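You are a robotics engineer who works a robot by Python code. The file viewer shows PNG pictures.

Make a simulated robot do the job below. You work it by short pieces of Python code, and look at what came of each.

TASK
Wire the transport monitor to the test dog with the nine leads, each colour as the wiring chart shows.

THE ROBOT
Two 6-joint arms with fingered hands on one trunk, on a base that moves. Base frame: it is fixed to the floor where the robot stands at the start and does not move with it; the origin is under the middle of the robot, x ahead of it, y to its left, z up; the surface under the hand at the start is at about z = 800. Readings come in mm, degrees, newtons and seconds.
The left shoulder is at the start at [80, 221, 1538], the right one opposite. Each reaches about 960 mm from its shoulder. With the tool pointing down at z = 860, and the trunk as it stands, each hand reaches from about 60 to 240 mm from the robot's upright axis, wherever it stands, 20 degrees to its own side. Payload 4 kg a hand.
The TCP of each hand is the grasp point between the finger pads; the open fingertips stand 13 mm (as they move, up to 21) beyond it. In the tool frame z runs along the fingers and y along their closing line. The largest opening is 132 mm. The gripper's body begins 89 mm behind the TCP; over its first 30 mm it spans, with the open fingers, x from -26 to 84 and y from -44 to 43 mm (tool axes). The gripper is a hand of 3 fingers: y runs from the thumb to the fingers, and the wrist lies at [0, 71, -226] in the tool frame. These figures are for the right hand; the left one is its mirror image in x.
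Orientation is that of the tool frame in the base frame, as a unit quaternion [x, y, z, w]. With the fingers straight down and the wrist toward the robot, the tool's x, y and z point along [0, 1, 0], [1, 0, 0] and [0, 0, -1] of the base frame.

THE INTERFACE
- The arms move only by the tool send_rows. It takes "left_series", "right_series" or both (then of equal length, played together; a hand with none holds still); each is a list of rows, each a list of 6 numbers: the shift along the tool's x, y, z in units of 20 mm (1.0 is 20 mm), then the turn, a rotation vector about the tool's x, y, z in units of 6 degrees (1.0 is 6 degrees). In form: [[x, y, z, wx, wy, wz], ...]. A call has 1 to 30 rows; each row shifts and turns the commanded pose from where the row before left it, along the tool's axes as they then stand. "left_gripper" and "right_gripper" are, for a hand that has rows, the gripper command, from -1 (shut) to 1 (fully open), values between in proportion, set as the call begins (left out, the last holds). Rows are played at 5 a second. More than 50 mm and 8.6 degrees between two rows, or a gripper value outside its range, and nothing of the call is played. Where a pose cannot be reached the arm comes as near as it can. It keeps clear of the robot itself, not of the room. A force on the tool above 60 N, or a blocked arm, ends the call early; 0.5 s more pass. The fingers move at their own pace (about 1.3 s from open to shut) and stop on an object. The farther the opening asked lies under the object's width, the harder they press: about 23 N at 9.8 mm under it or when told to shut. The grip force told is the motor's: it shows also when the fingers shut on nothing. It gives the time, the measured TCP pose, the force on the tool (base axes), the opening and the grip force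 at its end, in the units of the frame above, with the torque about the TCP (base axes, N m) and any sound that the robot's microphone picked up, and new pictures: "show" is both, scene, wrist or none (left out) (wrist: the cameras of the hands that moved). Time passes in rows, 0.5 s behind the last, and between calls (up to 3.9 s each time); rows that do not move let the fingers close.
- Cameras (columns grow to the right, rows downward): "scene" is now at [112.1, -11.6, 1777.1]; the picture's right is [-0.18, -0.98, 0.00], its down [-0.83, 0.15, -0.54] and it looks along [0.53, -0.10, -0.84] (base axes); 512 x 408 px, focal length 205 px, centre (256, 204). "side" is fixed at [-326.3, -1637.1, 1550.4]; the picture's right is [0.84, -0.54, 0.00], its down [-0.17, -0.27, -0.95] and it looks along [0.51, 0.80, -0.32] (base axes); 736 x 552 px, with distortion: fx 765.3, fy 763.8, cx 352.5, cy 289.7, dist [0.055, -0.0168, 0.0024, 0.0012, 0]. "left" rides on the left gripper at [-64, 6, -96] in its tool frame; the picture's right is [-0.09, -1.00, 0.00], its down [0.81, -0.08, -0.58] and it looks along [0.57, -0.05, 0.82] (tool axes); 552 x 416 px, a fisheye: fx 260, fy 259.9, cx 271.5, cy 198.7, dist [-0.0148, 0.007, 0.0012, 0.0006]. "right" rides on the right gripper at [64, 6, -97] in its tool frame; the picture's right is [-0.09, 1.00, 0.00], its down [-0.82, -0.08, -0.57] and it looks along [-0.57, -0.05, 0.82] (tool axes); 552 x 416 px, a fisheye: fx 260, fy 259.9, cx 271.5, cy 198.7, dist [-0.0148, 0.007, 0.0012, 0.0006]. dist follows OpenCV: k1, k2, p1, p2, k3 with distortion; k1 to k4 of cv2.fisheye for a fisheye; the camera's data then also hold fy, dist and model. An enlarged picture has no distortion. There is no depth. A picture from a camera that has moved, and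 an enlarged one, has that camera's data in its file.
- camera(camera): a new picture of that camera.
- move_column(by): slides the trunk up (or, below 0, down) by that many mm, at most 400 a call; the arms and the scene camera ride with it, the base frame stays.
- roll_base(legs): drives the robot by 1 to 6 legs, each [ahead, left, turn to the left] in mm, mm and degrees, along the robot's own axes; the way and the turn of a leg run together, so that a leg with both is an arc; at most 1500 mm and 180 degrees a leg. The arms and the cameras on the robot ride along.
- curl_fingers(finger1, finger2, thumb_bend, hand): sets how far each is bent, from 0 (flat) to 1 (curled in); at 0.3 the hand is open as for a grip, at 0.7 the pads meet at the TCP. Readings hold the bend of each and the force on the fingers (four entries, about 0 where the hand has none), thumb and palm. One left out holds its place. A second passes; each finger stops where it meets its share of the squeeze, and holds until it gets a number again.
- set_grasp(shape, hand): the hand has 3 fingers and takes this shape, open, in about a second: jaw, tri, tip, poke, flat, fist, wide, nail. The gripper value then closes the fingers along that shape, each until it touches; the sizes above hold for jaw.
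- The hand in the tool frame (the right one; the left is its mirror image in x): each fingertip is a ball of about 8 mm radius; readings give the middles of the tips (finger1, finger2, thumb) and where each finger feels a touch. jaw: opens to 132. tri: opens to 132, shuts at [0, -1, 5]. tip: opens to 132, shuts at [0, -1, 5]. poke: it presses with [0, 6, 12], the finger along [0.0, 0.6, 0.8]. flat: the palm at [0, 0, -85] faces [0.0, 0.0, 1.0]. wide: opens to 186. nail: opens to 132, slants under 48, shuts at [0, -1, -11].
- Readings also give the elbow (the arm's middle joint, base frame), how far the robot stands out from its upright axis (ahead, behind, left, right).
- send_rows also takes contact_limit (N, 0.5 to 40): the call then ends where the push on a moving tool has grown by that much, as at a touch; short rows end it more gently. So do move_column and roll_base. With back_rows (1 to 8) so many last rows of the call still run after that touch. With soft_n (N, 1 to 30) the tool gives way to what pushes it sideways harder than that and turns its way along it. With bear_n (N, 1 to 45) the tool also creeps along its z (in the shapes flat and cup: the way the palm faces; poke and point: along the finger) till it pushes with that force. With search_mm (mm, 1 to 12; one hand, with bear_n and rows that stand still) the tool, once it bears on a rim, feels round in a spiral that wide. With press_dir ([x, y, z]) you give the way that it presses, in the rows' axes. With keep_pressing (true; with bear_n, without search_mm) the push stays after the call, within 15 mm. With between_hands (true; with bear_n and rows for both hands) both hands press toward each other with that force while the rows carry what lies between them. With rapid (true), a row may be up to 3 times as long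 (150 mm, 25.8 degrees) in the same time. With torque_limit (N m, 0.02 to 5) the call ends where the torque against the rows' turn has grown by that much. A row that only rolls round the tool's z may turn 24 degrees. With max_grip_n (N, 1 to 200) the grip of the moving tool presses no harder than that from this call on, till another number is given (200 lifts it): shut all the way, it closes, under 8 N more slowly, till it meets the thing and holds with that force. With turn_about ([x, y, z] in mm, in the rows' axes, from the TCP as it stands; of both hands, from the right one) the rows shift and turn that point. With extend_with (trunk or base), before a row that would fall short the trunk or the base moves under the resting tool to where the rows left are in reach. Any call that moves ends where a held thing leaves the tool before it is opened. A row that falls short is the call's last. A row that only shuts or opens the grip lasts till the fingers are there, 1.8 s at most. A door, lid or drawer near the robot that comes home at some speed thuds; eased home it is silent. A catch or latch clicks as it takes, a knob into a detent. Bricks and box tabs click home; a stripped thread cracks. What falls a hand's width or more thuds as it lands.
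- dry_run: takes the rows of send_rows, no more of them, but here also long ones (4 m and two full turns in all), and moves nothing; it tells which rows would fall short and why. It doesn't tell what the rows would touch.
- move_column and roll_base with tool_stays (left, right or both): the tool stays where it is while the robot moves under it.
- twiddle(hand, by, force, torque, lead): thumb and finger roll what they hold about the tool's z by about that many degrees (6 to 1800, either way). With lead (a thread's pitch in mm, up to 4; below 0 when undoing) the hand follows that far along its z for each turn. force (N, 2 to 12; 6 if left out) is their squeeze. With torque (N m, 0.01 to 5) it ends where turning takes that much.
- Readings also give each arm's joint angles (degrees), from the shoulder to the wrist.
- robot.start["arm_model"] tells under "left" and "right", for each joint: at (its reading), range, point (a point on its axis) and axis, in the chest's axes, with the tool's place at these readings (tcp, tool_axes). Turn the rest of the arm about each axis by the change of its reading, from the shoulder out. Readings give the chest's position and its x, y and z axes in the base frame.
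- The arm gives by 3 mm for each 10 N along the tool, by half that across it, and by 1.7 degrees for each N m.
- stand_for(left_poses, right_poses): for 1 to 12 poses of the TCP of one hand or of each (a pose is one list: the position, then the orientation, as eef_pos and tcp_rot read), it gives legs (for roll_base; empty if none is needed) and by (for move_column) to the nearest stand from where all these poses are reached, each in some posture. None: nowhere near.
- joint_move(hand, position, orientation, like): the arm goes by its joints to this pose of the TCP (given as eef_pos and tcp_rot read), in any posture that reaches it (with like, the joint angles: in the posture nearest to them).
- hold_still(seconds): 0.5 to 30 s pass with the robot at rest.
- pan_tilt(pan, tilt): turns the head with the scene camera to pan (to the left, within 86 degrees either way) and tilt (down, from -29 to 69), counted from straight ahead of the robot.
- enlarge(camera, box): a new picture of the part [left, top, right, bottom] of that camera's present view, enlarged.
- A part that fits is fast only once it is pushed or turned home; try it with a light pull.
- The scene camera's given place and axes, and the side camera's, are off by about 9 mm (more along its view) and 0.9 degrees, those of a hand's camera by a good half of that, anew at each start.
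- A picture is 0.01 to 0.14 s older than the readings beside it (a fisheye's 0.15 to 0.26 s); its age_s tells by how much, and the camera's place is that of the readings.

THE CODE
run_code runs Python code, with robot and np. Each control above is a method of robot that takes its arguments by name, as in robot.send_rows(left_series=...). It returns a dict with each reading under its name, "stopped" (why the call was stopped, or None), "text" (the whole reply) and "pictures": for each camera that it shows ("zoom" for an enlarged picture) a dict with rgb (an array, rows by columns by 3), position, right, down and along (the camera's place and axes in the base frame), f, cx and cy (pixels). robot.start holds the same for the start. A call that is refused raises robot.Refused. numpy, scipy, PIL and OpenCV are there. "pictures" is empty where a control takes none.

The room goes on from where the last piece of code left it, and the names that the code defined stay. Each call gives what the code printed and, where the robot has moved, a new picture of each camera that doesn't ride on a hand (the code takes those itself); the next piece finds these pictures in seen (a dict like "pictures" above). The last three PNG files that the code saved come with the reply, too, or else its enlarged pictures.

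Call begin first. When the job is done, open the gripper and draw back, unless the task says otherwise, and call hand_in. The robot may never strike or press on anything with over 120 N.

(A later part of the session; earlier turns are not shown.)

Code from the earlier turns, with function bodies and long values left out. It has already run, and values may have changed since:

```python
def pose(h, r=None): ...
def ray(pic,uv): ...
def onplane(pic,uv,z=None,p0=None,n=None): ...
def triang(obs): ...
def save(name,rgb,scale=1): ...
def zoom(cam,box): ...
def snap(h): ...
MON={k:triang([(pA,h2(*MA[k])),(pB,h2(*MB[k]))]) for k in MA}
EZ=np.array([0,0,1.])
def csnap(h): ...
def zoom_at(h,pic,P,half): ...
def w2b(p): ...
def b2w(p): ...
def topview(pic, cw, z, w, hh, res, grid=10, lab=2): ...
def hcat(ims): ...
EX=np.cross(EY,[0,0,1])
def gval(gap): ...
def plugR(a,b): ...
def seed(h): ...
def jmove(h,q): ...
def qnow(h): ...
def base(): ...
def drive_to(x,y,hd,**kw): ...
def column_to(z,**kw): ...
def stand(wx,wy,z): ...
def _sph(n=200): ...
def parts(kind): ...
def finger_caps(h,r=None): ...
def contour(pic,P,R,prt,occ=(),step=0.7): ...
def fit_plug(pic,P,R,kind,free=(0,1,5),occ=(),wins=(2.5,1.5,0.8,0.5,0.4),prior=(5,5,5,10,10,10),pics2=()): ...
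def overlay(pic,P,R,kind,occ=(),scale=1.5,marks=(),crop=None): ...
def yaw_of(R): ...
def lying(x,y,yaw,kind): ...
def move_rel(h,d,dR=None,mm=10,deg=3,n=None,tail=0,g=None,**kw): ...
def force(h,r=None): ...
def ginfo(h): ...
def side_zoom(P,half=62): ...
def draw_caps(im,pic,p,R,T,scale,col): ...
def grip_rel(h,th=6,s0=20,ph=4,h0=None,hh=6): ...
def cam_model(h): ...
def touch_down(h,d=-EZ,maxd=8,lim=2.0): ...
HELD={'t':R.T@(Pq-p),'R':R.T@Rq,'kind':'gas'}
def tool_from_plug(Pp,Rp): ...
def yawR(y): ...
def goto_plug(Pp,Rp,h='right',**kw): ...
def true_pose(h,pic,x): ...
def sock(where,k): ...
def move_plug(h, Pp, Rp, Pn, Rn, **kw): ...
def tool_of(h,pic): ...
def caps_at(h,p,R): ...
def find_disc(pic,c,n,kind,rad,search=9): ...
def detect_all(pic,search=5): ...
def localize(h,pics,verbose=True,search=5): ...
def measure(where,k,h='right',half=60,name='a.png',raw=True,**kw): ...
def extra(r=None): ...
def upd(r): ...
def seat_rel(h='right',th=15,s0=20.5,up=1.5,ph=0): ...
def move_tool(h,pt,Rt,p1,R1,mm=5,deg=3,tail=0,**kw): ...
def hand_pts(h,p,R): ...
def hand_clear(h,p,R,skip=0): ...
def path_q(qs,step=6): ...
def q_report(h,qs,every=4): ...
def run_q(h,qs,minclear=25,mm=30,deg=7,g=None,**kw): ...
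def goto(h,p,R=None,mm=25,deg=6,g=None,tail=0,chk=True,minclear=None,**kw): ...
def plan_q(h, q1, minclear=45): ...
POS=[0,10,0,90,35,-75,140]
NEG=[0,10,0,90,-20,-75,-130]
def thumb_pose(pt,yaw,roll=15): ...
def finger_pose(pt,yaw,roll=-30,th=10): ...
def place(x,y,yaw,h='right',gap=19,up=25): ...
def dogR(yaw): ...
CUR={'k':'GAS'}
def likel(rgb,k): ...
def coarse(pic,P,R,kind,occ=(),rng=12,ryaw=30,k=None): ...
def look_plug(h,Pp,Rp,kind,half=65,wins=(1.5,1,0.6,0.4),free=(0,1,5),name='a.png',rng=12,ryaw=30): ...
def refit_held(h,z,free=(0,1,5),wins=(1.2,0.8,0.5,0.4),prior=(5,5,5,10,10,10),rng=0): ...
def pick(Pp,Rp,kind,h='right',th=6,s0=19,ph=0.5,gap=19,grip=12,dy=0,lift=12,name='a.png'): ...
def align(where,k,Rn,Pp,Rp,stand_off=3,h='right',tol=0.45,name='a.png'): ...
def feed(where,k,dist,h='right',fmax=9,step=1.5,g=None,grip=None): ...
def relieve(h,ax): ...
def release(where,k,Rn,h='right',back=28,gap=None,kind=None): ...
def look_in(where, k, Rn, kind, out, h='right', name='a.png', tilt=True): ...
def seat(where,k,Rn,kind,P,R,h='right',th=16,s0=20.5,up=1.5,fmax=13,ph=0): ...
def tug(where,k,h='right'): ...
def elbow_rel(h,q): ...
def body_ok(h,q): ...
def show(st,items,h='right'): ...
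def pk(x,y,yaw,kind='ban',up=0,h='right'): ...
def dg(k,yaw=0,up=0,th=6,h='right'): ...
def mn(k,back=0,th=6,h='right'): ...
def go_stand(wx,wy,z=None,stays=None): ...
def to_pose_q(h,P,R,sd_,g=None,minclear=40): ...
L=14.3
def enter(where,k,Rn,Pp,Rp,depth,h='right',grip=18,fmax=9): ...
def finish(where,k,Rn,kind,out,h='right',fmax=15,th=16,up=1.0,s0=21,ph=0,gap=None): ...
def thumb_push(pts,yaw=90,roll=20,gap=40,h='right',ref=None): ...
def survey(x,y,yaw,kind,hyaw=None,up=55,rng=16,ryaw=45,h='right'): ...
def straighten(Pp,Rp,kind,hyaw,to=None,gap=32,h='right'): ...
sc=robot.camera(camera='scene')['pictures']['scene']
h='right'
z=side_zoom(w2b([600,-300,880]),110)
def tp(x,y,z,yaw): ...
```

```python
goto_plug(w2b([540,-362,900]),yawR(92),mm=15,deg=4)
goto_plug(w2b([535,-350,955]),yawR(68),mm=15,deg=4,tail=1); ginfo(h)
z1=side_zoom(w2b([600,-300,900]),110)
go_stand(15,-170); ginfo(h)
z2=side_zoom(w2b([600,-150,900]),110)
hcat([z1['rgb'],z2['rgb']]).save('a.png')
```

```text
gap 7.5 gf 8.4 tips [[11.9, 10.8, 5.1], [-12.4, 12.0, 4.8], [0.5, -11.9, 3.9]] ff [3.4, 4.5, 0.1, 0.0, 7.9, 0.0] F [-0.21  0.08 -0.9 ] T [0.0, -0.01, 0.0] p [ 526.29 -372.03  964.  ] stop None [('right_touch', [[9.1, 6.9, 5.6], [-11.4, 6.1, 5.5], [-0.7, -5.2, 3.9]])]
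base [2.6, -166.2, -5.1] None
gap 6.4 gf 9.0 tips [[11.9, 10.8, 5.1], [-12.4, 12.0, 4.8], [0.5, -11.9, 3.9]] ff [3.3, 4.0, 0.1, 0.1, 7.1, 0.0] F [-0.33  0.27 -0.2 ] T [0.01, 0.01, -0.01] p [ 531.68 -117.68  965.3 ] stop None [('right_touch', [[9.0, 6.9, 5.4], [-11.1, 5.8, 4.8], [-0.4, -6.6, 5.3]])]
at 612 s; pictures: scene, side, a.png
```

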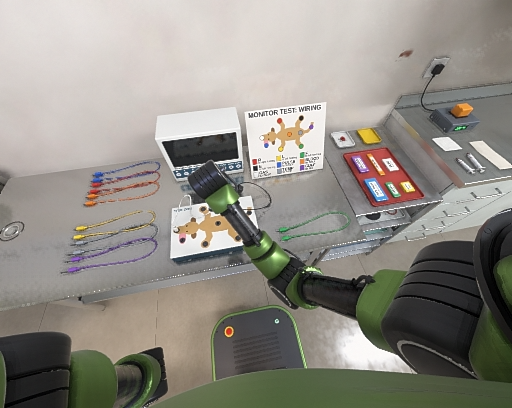

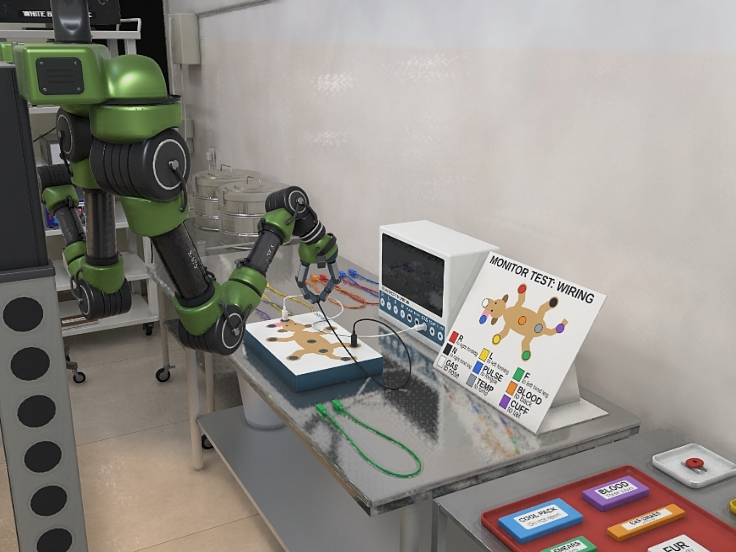

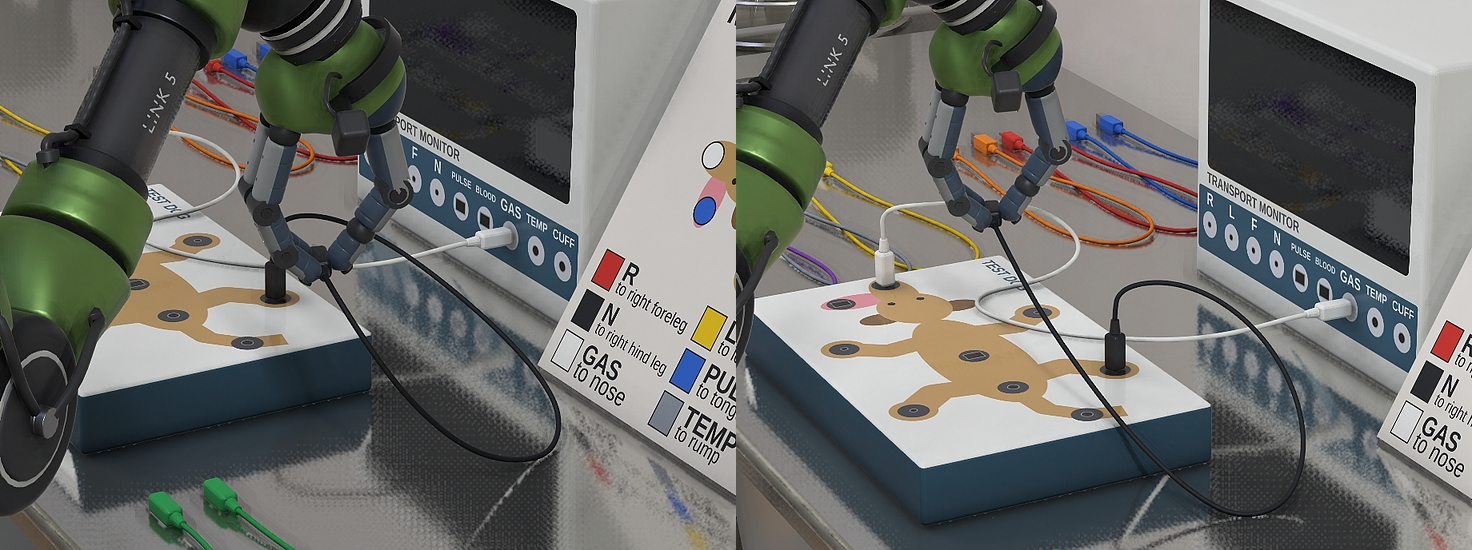

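```python
goto_plug(w2b([600,-110,965]),yawR(45),mm=15,deg=4)
go_stand(40,60,stays='right')
goto_plug(w2b([690,-90,940]),yawR(12),mm=15,deg=4,tail=1); ginfo(h)
z1=side_zoom(w2b([650,-150,900]),110)
go_stand(40,230,stays='right')
goto_plug(w2b([745,-55,895]),yawR(3),mm=15,deg=4,tail=1)
column_to(1300,tool_stays='right'); ginfo(h)
z2=side_zoom(w2b([650,-150,900]),110)
hcat([z1['rgb'],z2['rgb']]).save('a.png')
```

```text
base [43.4, 49.9, -5.5] None
gap 7.1 gf 9.0 tips [[11.9, 10.8, 5.1], [-11.6, 10.5, 5.2], [0.1, -13.4, 4.6]] ff [3.1, 4.4, 0.0, 0.1, 7.3, 0.0] F [-0.57 -0.35  0.2 ] T [0.01, 0.0, 0.0] p [669.47 -96.6  949.  ] stop None [('right_touch', [[9.6, 6.1, 6.1], [-10.8, 5.8, 4.9], [-1.3, -5.9, 3.6]])]
base [59.8, 225.4, -5.2] None
chest [61.6, 228.1, 1302.4] None
gap 7.7 gf 8.5 tips [[11.9, 10.8, 5.1], [-11.3, 12.0, 5.3], [0.0, -11.9, 4.0]] ff [4.0, 4.4, 0.0, 0.0, 8.0, 0.1] F [ 0.04 -0.4   0.  ] T [0.02, -0.02, 0.0] p [725.19 -55.65 903.9 ] stop None [('right_touch', [[8.8, 5.7, 6.4], [-11.3, 5.6, 5.0], [-1.1, -5.4, 4.0]])]
at 628 s; pictures: scene, side, a.png
```

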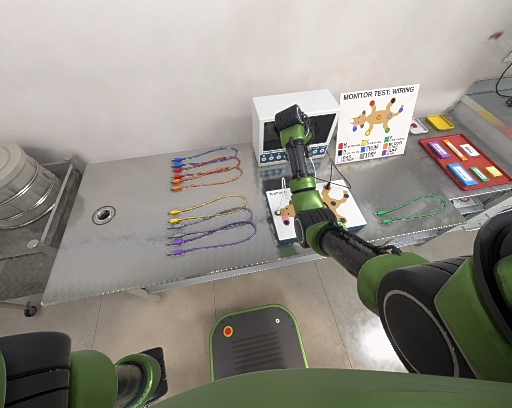

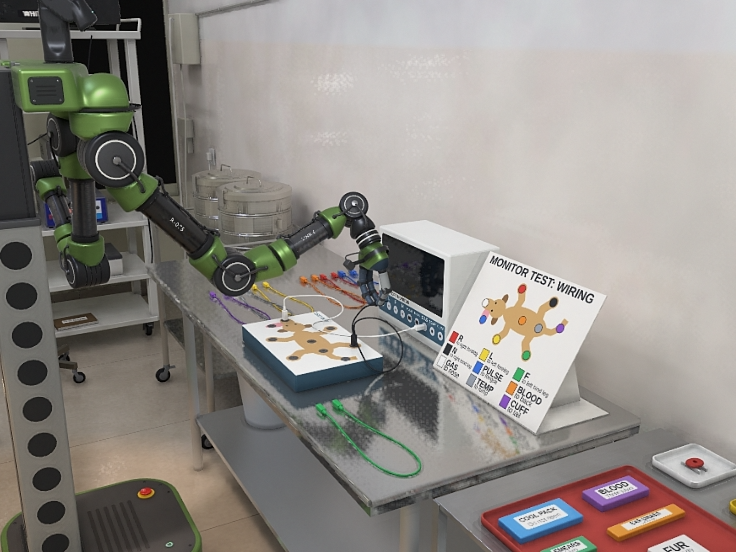

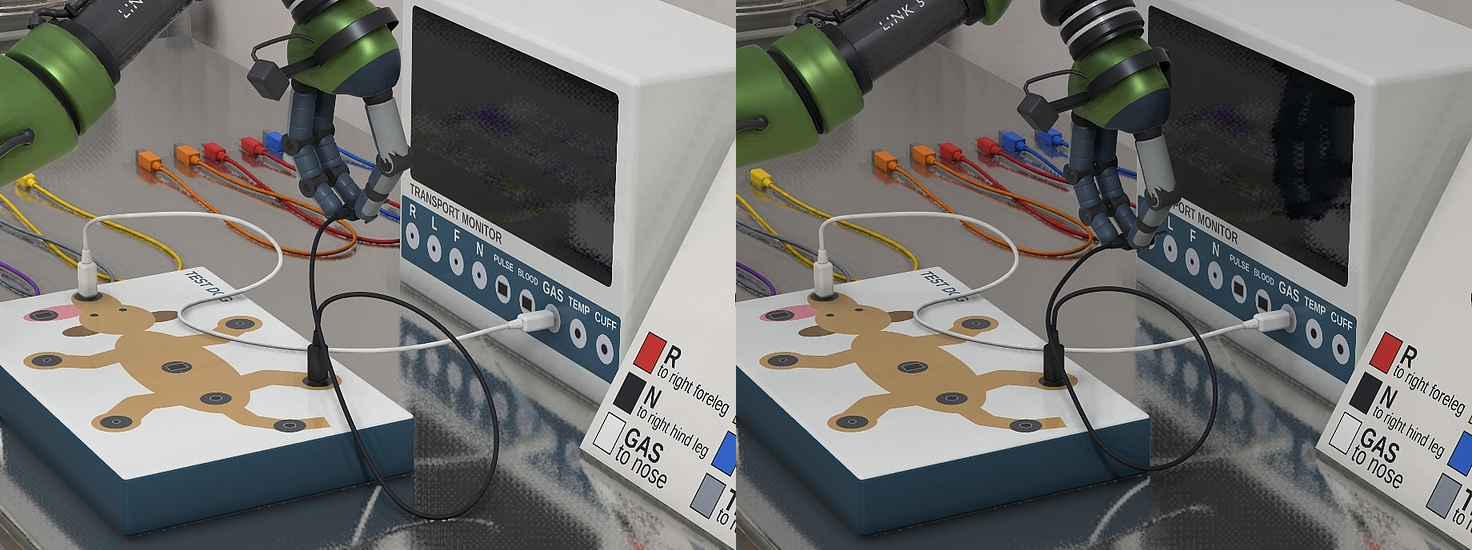

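```python
Rn=plugR(EX,EZ); k='N'; CUR['k']=k
goto_plug(MON[k]-EX*(L+16),Rn,mm=8,deg=3,tail=3); ginfo(h)
Pp,Rp,tip=measure('m',k)
print(qnow(h), b2w(pose(h)[1][:,2]))
```

```text
gap 7.7 gf 8.5 tips [[11.9, 10.8, 5.1], [-11.3, 12.0, 5.3], [0.0, -11.9, 4.0]] ff [4.0, 4.3, 0.1, 0.0, 8.0, 0.0] F [-0.04  0.13  0.11] T [-0.05, 0.0, 0.02] p [756.45 -51.59 859.3 ] stop None [('right_touch', [[8.5, 5.4, 6.3], [-11.1, 6.5, 5.3], [-1.6, -5.1, 4.1]])]
loc ['mN', 'mTEMP', 'mCUFF', 'mN*'] [-0.66  0.06 -0.64] [ 0.02  0.02 -0.03 -0.44 -0.38] sd [0.42 0.32 0.38] rms 0.43
held t [-20.9   -2.24  12.03] axis [-0.98 -0.14  0.1 ] moved [-0.87 -0.43  0.09] inl 0.87 86
socket - tip (work) [15.17  2.    1.13] axis [ 1.   -0.01  0.  ] top [-0.  0.  1.] cam-eef [ 0.18  0.05 -0.85]
[  -0.7   38.4    0.    66.8  -38.7  -92.4 -101.1] [ 0.11  0.02 -0.99]
at 630 s; pictures: scene, side, a.png
```

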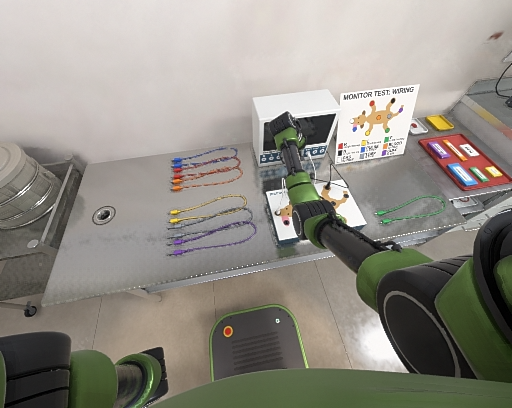

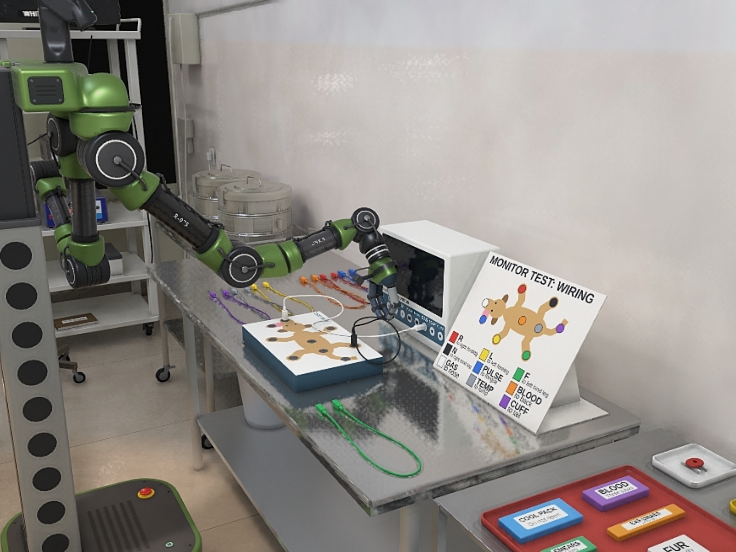

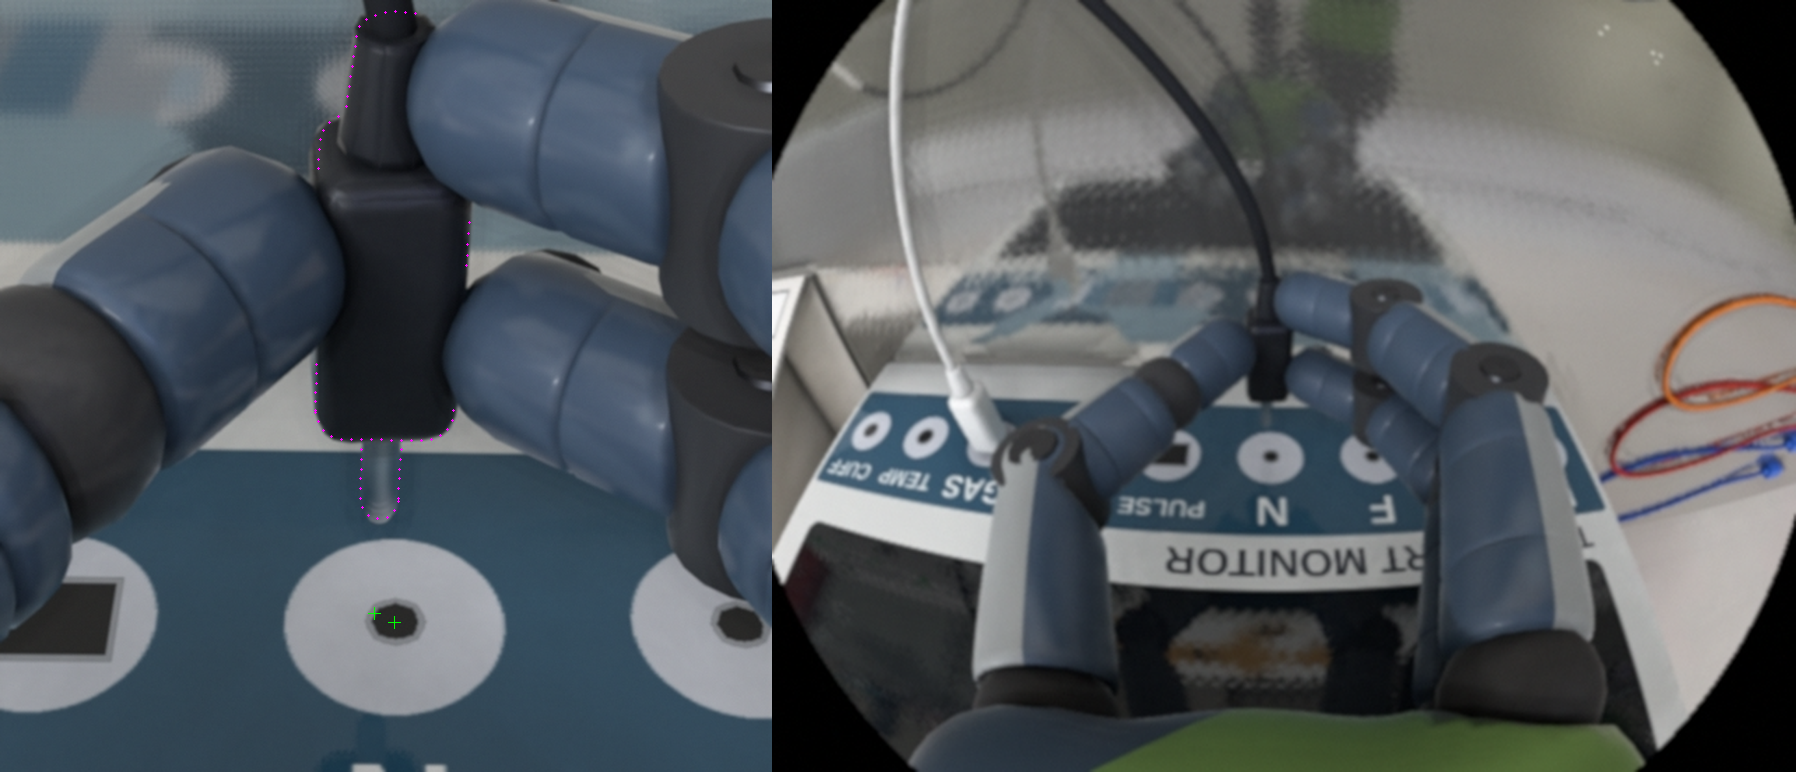

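```python
Pp,Rp,tip=enter('m',k,Rn,Pp,Rp,depth=8)
```

```text
loc ['mN', 'mTEMP', 'mCUFF', 'mN*'] [-0.03 -1.07  0.26] [-0.03 -0.   -0.03 -0.47 -0.56] sd [0.4  0.3  0.38] rms 0.5
held t [-21.02  -2.2   12.04] axis [-0.98 -0.14  0.1 ] moved [-0.11  0.04  0.01] inl 0.79 86
socket - tip (work) [ 1.27 -1.04  0.18] axis [ 1. -0. -0.] top [ 0.   -0.01  1.  ] cam-eef [-0.06 -1.14 -0.68]
loc ['mN', 'mTEMP', 'mCUFF', 'mN*'] [ 0.61 -1.04 -0.51] [ 0.05 -0.01 -0.07 -0.53 -0.45] sd [0.4  0.31 0.38] rms 0.55
held t [-20.97  -2.21  12.03] axis [-0.98 -0.14  0.1 ] moved [ 0.05 -0.01 -0.01] inl 0.83 86
socket - tip (work) [ 1.74 -0.    0.05] axis [ 1.  0. -0.] top [ 0. -0.  1.] cam-eef [-0.44 -0.42 -1.29]
feed (mm, axial N, side N) [(1.5, 0.0, 0.1), (3.0, 0.0, 0.1), (4.5, 0.6, 0.6), (np.float64(5.2), 0.6, 0.4)]
loc ['mN', 'mTEMP', 'mCUFF', 'mN*'] [-0.21 -0.5  -1.  ] [ 0.    0.02 -0.02 -0.5  -0.46] sd [0.39 0.29 0.37] rms 0.47
held t [-20.61  -2.12  12.  ] axis [-0.98 -0.14  0.1 ] moved [ 0.36  0.09 -0.04] inl 0.9 81
socket - tip (work) [-2.34  0.06  0.43] axis [ 1.  0. -0.] top [ 0. -0.  1.] cam-eef [ 0.01 -0.56  1.03]
feed (mm, axial N, side N) [(1.5, 1.2, 1.1), (3.0, 2.6, 0.6), (4.5, 4.4, 0.7), (6.0, 3.6, 0.7), (7.5, 4.0, 0.5), (np.float64(7.7), 4.0, 0.7)]
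gap 8.3 gf 17.8 tips [[11.9, 10.8, 5.1], [-11.4, 12.9, 6.4], [0.1, -9.5, 2.0]] ff [10.2, 7.8, 0.0, 0.1, 16.3, 0.0] F [-3.99  0.06 -0.73] T [-0.01, 0.04, -0.01] p [781.19 -49.81 860.8 ] stop None [('right_touch', [[9.5, 6.6, 5.5], [-11.5, 6.8, 5.6], [-1.6, -3.7, 4.3]])]
loc ['mTEMP', 'mCUFF', 'mN*'] [-0.99 -0.17 -0.94] [-0.02  0.03  0.    0.02 -0.11] sd [0.48 0.29 0.47] rms 0.37
held t [-19.24  -1.24  11.86] axis [-0.97 -0.13  0.18] moved [ 1.37  0.88 -0.14] inl 0.61 74
socket - tip (work) [-7.38 -0.33  1.37] axis [ 1.    0.01 -0.08] top [ 0.08 -0.    1.  ] cam-eef [-0.11 -0.67 -1.33]
at 644 s; pictures: scene, side, a.png
```

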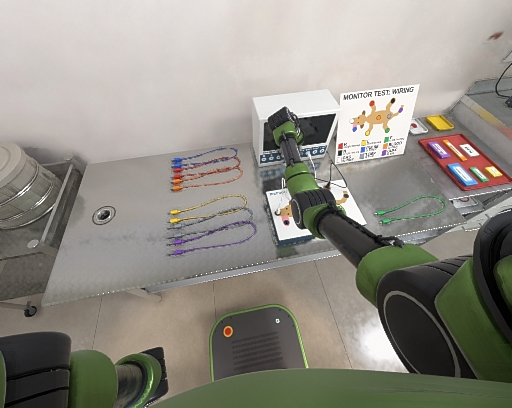

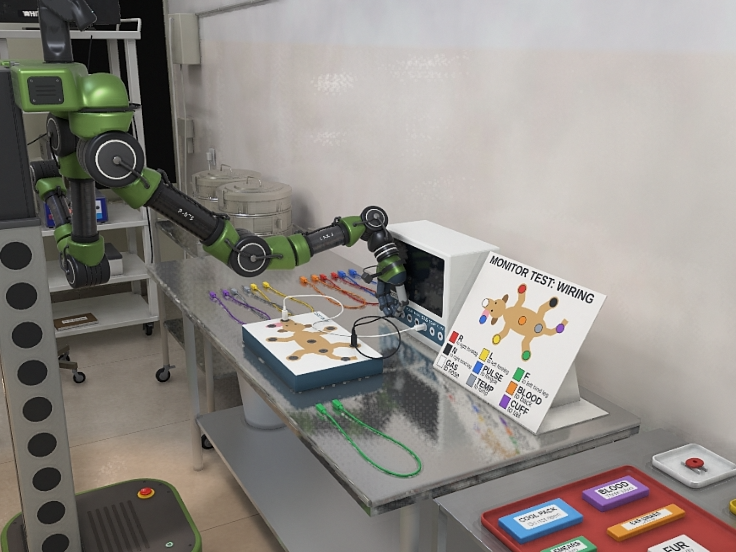

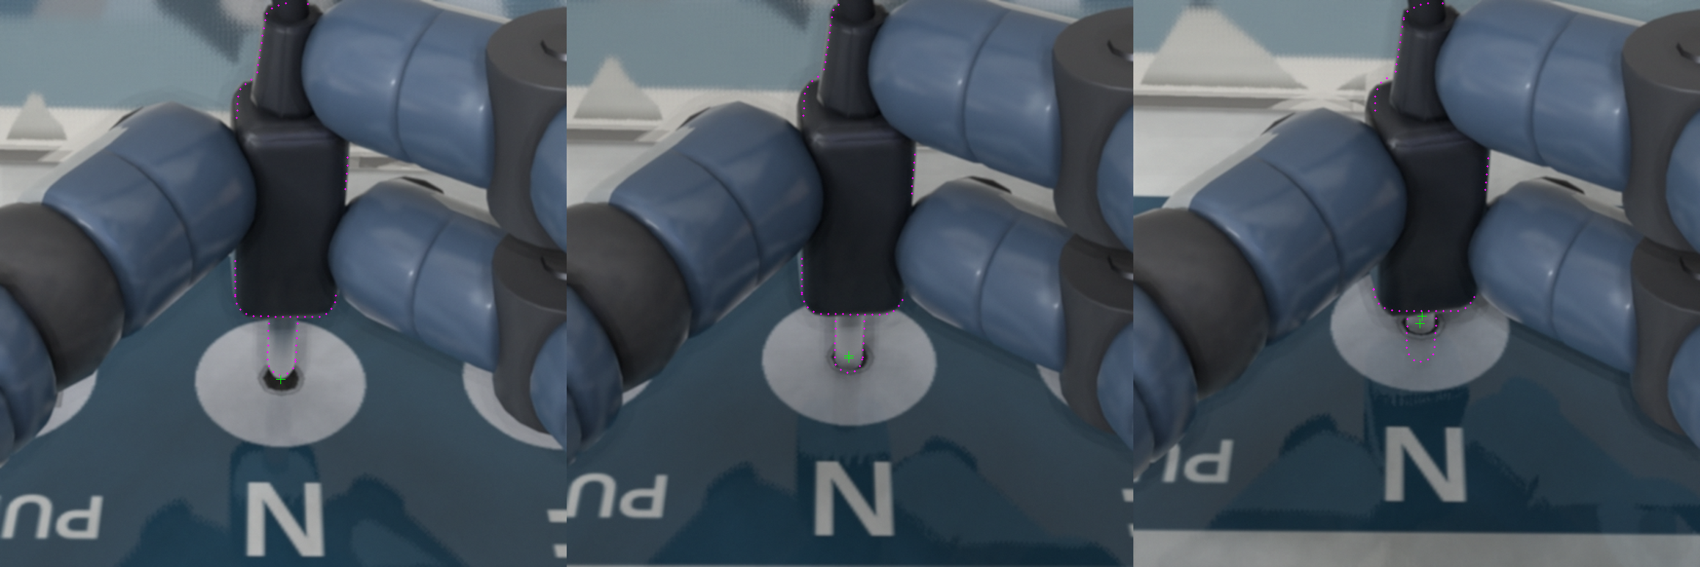

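```python
out=finish('m',k,Rn,'ban',out=6.5)
```

```text
loc ['mBLOOD', 'mTEMP', 'mCUFF', 'mN*'] [-0.05 -0.95 -0.79] [-0.03  0.02 -0.05 -0.33 -0.17] sd [0.52 0.33 0.57] rms 0.46
stands off 6.99 side 0.03 roll/pitch/yaw [-9.27  4.08  0.7 ] inl 0.77
loc ['mBLOOD', 'mTEMP', 'mCUFF', 'mN*'] [ 0.45 -1.11 -1.12] [-0.02  0.02 -0.02 -0.48 -0.3 ] sd [0.63 0.29 0.56] rms 0.52
gap 17.8 gf 0.0 tips [[12.2, 17.3, 5.4], [-12.2, 16.9, 5.0], [0.1, -17.9, 3.9]] ff [0.0, 0.0, 0.1, 0.1, 0.1, 0.0] F [-0.02 -0.24  0.31] T [0.03, 0.02, 0.0] p [778.77 -48.62 856.  ] stop None []
gap 8.6 gf 19.7 tips [[11.8, 10.5, 5.4], [-11.9, 12.4, 4.9], [0.1, -10.6, 2.7]] ff [8.7, 10.2, 0.0, 0.0, 18.1, 0.0] F [-0.36  0.49  0.03] T [0.02, 0.01, 0.05] p [778.76 -48.42 855.9 ] stop None [('right_touch', [[8.1, 5.9, 4.6], [-12.0, 7.0, 5.3], [-0.3, -4.8, 2.9]])]
NOTE ['heard: snap']
feed (mm, axial N, side N) [(1.5, 4.8, 1.6), (3.0, 7.7, 1.1), (4.5, 8.8, 1.3), (6.0, 10.7, 0.9), (7.5, 10.6, 1.2), (9.0, 10.3, 0.4), (10.5, 10.7, 1.0), (12.0, 12.5, 0.3), (13.5, 16.7, 0.4)]
gap 8.6 gf 20.0 tips [[11.8, 10.5, 5.4], [-11.9, 12.4, 4.9], [0.1, -10.6, 2.7]] ff [13.8, 10.1, 0.0, 0.1, 20.0, 0.0] F [-16.71  -0.41   0.  ] T [0.0, 0.05, 0.07] p [785.82 -48.8  856.2 ] stop None [('right_touch', [[7.8, 6.9, 5.0], [-10.9, 7.0, 5.3], [-0.1, -5.3, 2.5]])]
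loc ['mR', 'mBLOOD', 'mTEMP', 'mN*'] [ 1.44 -1.04 -1.28] [-0.01  0.   -0.02 -0.27 -0.51] sd [0.29 0.31 0.3 ] rms 0.57
stands off 0.3 side 0.47 roll/pitch/yaw [-12.27   0.     0.35] inl 0.64
sounds [(665.6, ['heard: snap'])]
at 673 s; pictures: scene, side, a.png
```

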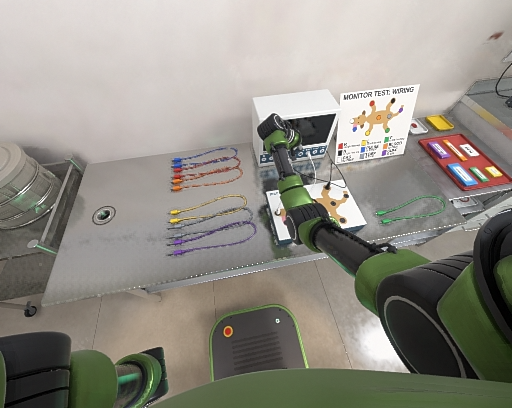

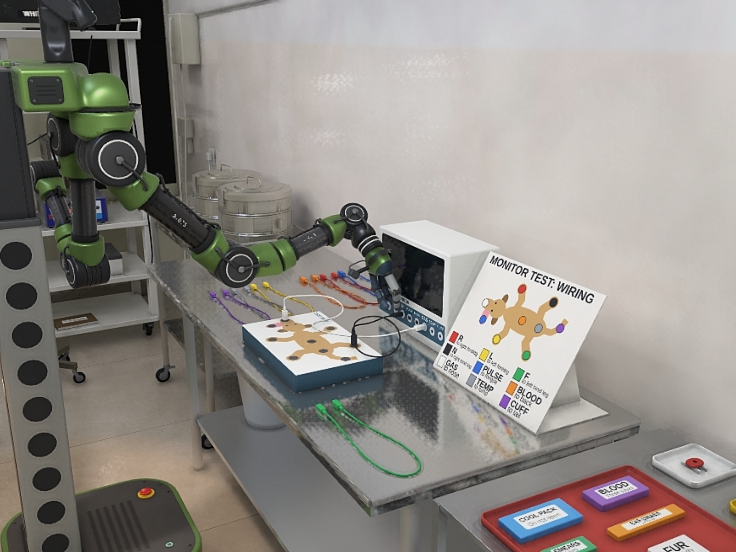

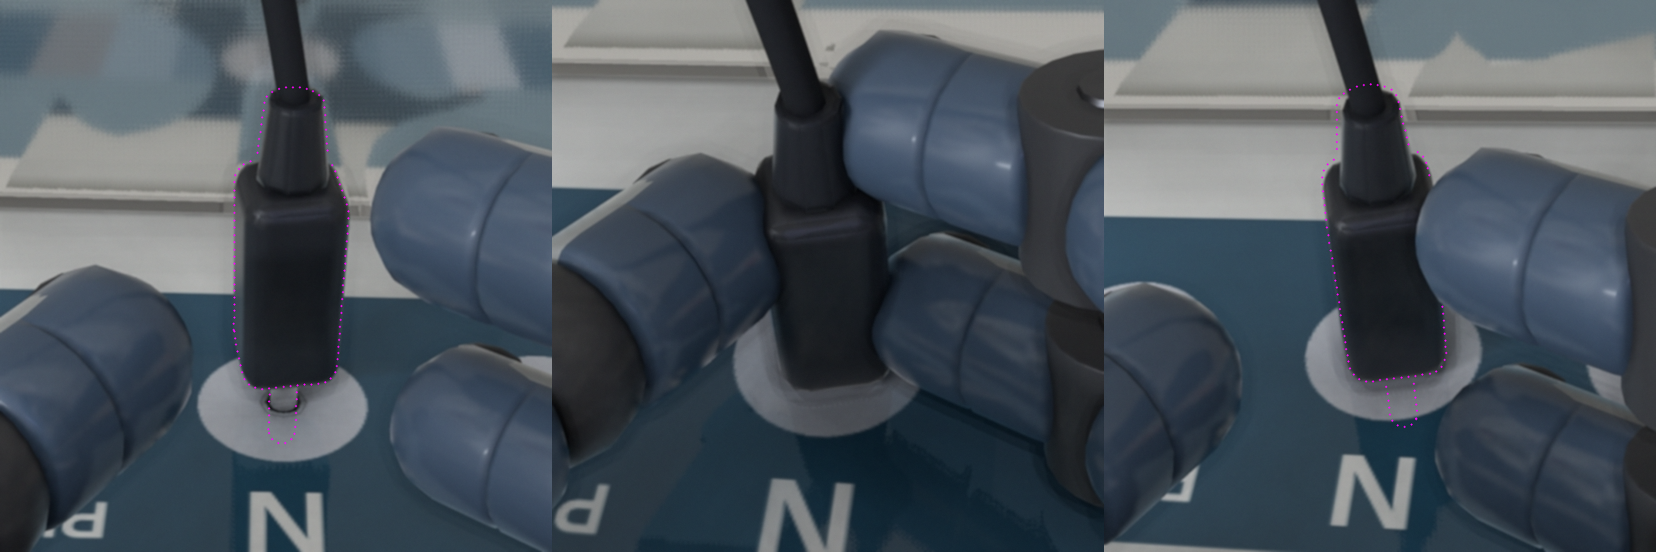

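```python
move_rel(h,EZ*50-EX*25,mm=10)
P,R=pk(690,-20,10,up=190); goto(h,P,R,g=gval(24))
r=upd(robot.pan_tilt(pan=70,tilt=45)); sc=r['pictures']['scene']; save('a.png',sc['rgb'],2)
topview(sc,(100,1300),0,2400,1800,2.4,100,2).save('b.png')
print(b2w(pose('left')[0]))
```

```text
[  89.85  946.54 1044.7 ]
at 678 s; pictures: scene, side, a.png, b.png
```

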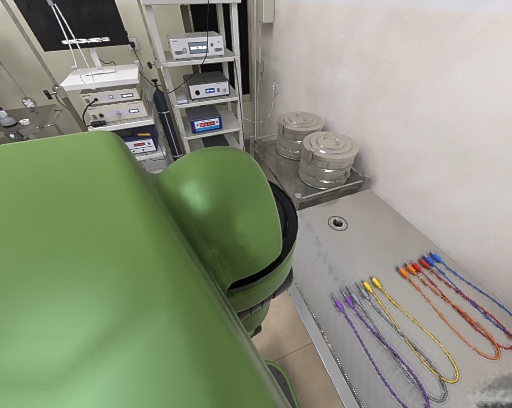

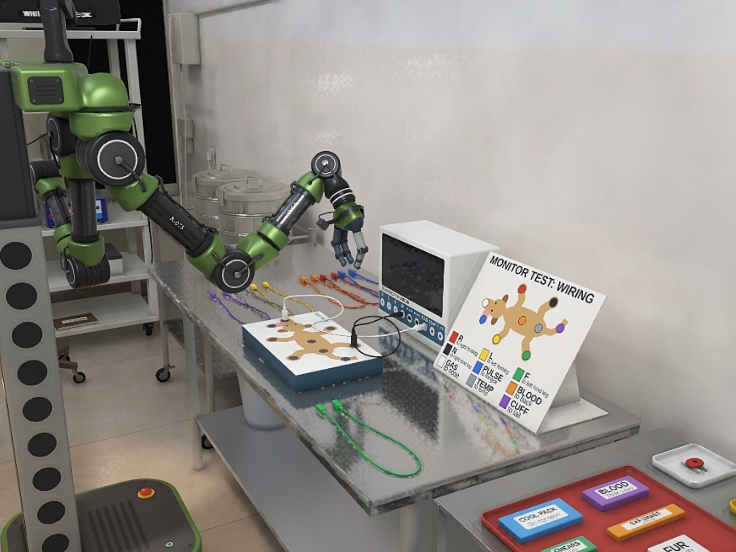

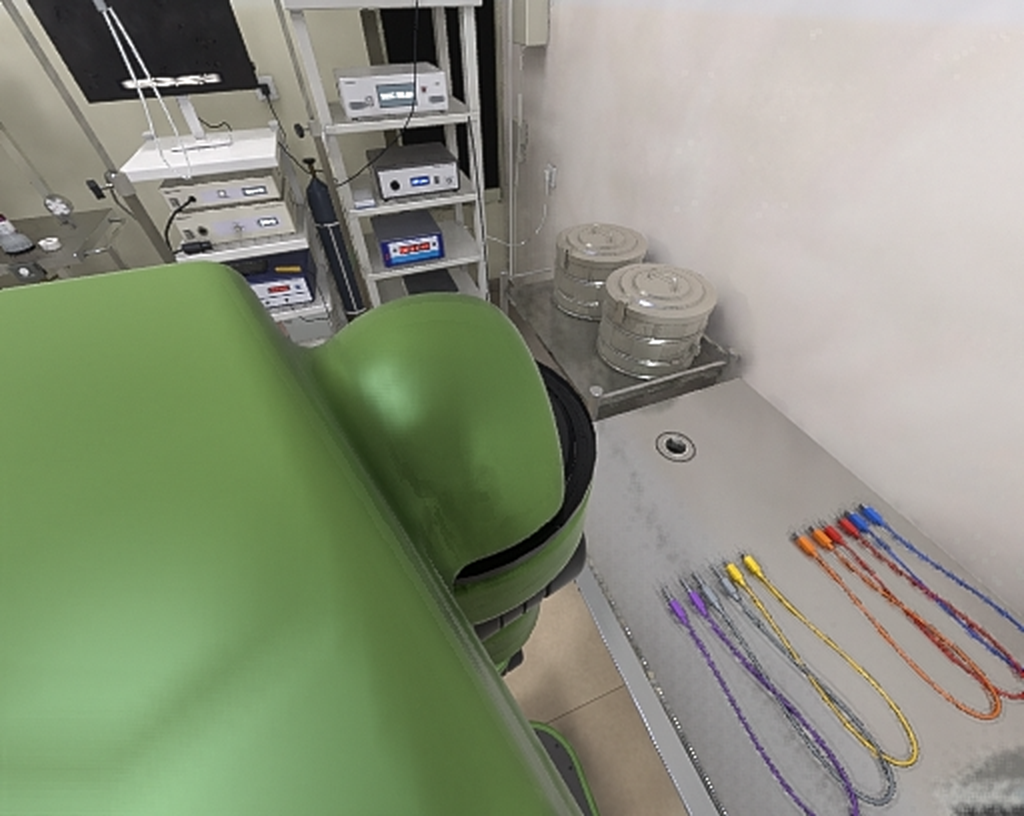

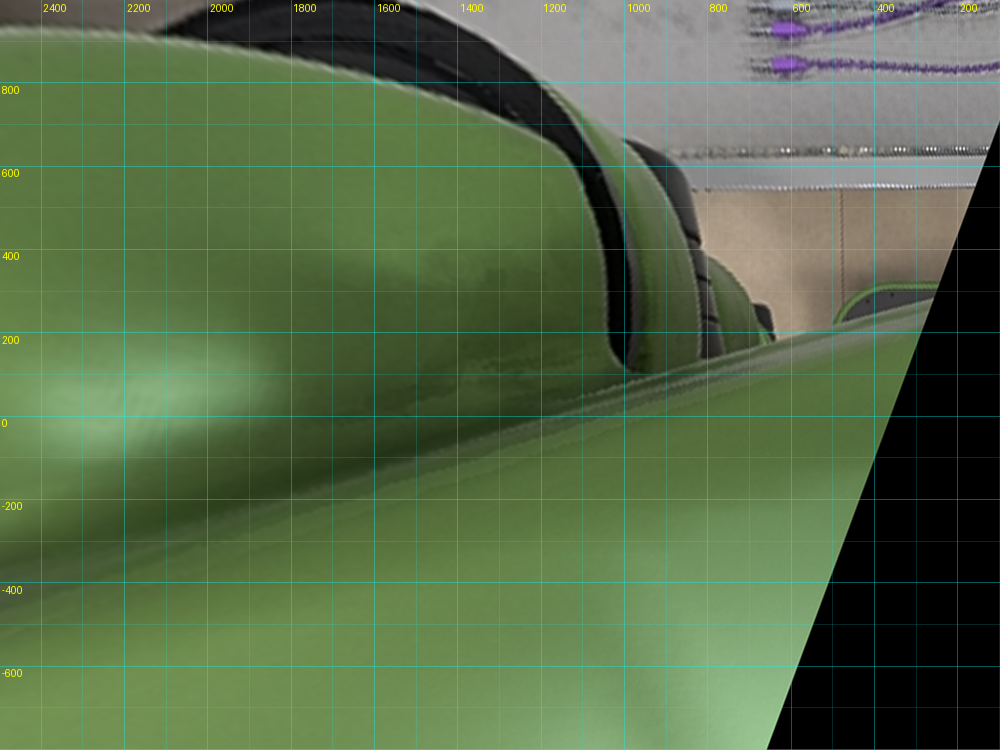

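```python
zs=zoom('side',[0,100,220,400]); save('a.png',zs['rgb'],1.5)
for a,b in [((209,125),(104,211)),((327,143),(255,193))]:
    print(b2w(triang([(sc,a),(seen['side'],b)])))
for uv in [(157,382),(198,445),(79,381)]:
    print('floor',b2w(onplane(seen['side'],uv,z=0)))
for st in [(-30,700,1320),(-30,800,1320),(-30,900,1320)]:
    show(st,[('A',pk(450,468,90,'jack'),POS),('A100',pk(450,468,105,'jack'),POS),('grey',pk(520,468,90,'jack'),POS),('yel',pk(590,485,90),POS)])
```

```text
[ 407.29 2295.95  683.01]
[ 894.5  1241.05  928.17]
floor [ 504.99 1610.35    0.  ]
floor [507.45 972.34   0.  ]
floor [ 191.2  1790.23    0.  ]
stand (-30, 700, 1320)
    A [ 10.  -5. 117.  12. -74. 172.] err 5.0 margin 0 arm 183 body 72
    A100 [ 11.  -2. 115.  21. -79. 158.] err 0.0 margin 14 arm 181 body 88
    grey [  8.   5. 106.  12. -73. 172.] err 8.6 margin 0 arm 163 body 138
    yel [  6.  16.  92.  12. -69. 172.] err 15.7 margin 0 arm 149 body 202
stand (-30, 800, 1320)
    A [ 25.  -0. 113.  20. -78. 159.] err 0.1 margin 13 arm 183 body 98
    A100 [ 26.   3. 109.  29. -84. 145.] err 0.1 margin 27 arm 179 body 114
    grey [ 21.   9. 101.  18. -75. 162.] err 0.0 margin 10 arm 163 body 157
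    yel [ 16.  18.  89.  15. -70. 166.] err 0.0 margin 6 arm 151 body 214
stand (-30, 900, 1320)
    A [ 37.   7. 104.  27. -81. 148.] err 0.0 margin 24 arm 180 body 134
    A100 [ 38.  10. 100.  34. -88. 135.] err 0.0 margin 27 arm 176 body 148
    grey [ 32.  16.  92.  25. -77. 151.] err 0.0 margin 21 arm 165 body 183
    yel [ 26.  24.  80.  22. -71. 155.] err 0.2 margin 17 arm 158 body 233
at 678 s; pictures: a.png
```

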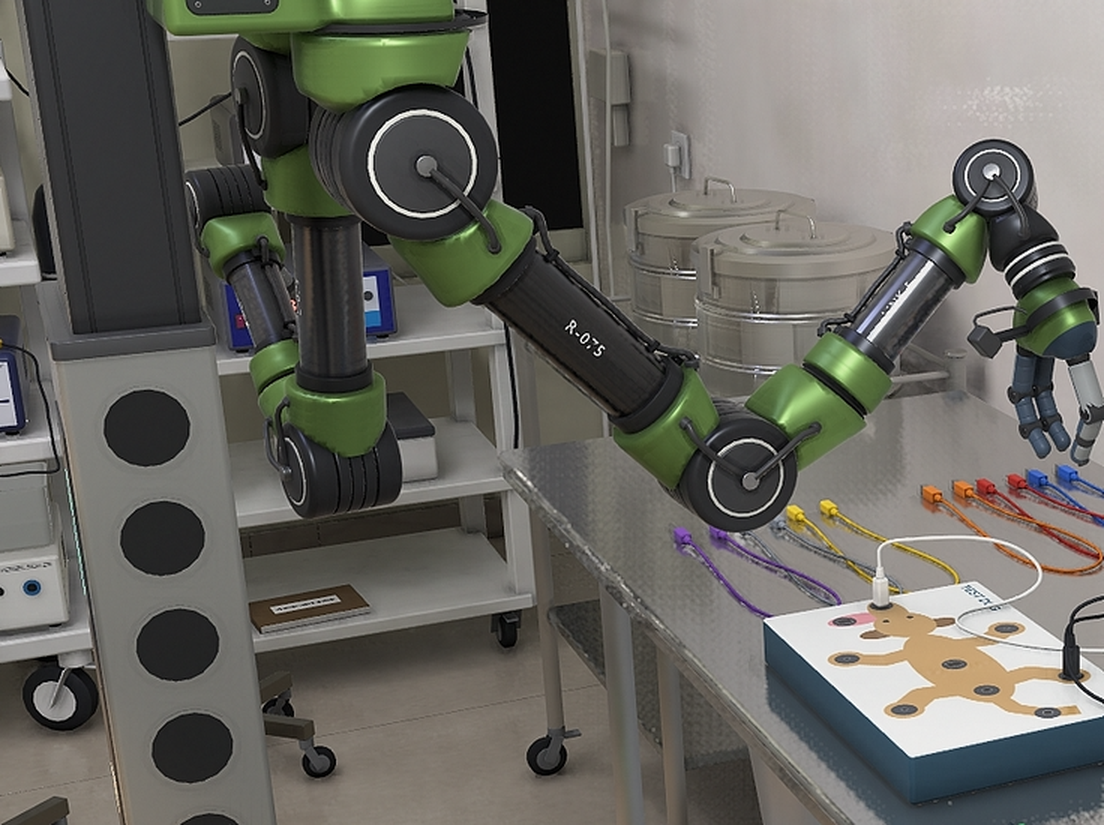

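```python
r=upd(robot.pan_tilt(pan=86,tilt=25)); sc=r['pictures']['scene']; save('a.png',sc['rgb'],2)
lc=snap('left'); save('b.png',lc['rgb'],2)
print(b2w(lc['along']), b2w(lc['position']), b2w(sc['position']))
```

```text
[ 0.63  0.76 -0.14] [  18.19  858.71 1063.3 ] [  80.19  336.24 1593.2 ]
at 680 s; pictures: scene, side, a.png, b.png
```

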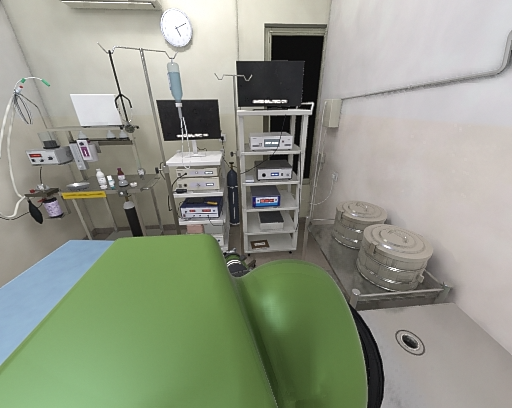

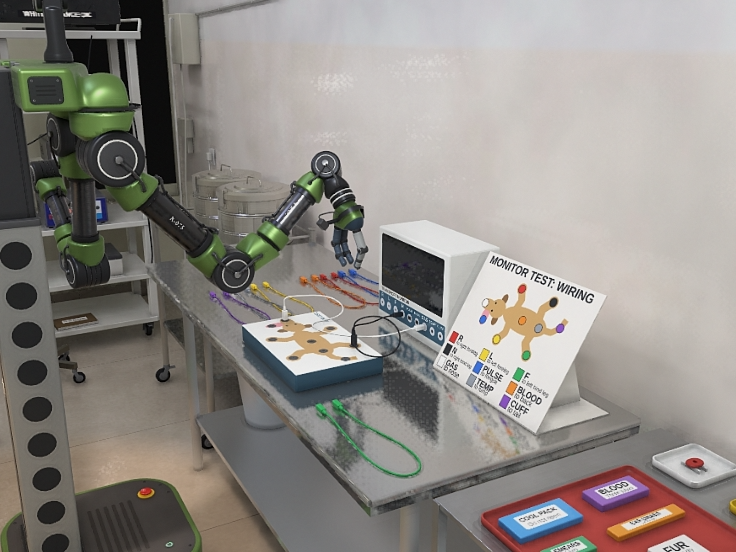

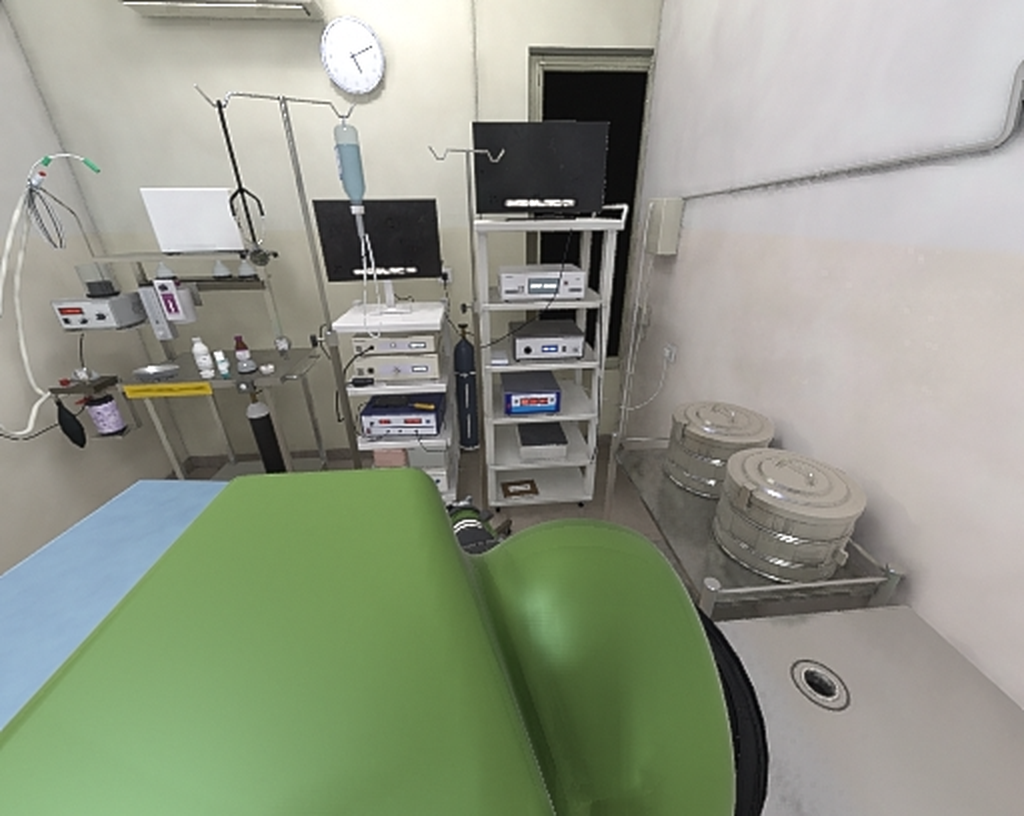

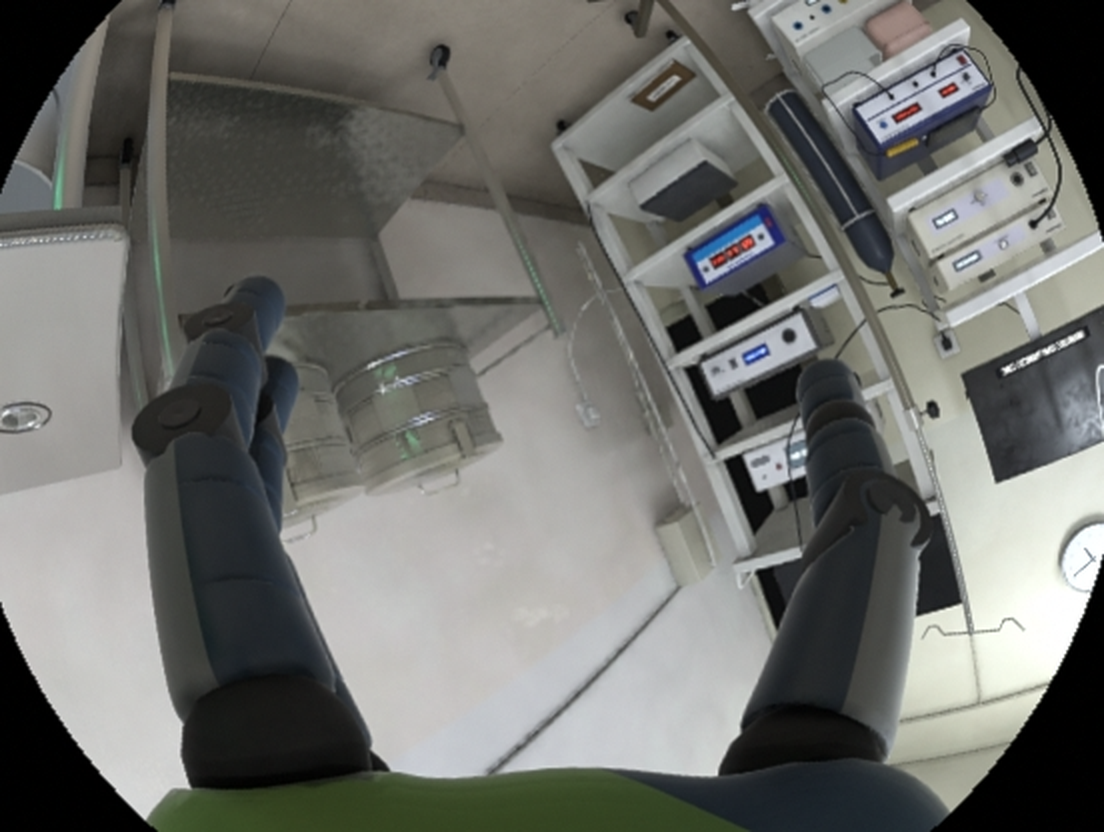

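```python
print(b2w(triang([(sc,(464/2,308/2)),(lc,(933/2,410/2))])))
print(b2w(triang([(sc,(467/2,152/2)),(lc,(971/2,633/2))])))
for uv in [(0,290),(68,241),(110,241),(0,350)]: print('blue table @900',b2w(onplane(sc,uv,z=900)))
for uv in [(143,50),(157,170)]:
    d=b2w(ray(sc,uv)); print(d, b2w(sc['position'])+d*(1600-336)/d[1])
r=upd(robot.pan_tilt(pan=-10,tilt=57))
```

```text
[  22.   1977.93 1266.39]
[  62.15 1974.65 1791.02]
blue table @900 [-949.74 1049.11  900.  ]
blue table @900 [-928.62 1401.46  900.  ]
blue table @900 [-686.2  1382.23  900.  ]
blue table @900 [-700.05  791.67  900.  ]
[-0.33  0.92  0.19] [-375.16 1600.24 1851.79]
[-0.36  0.9  -0.24] [-428.25 1600.24 1253.34]
at 682 s; pictures: scene, side
```

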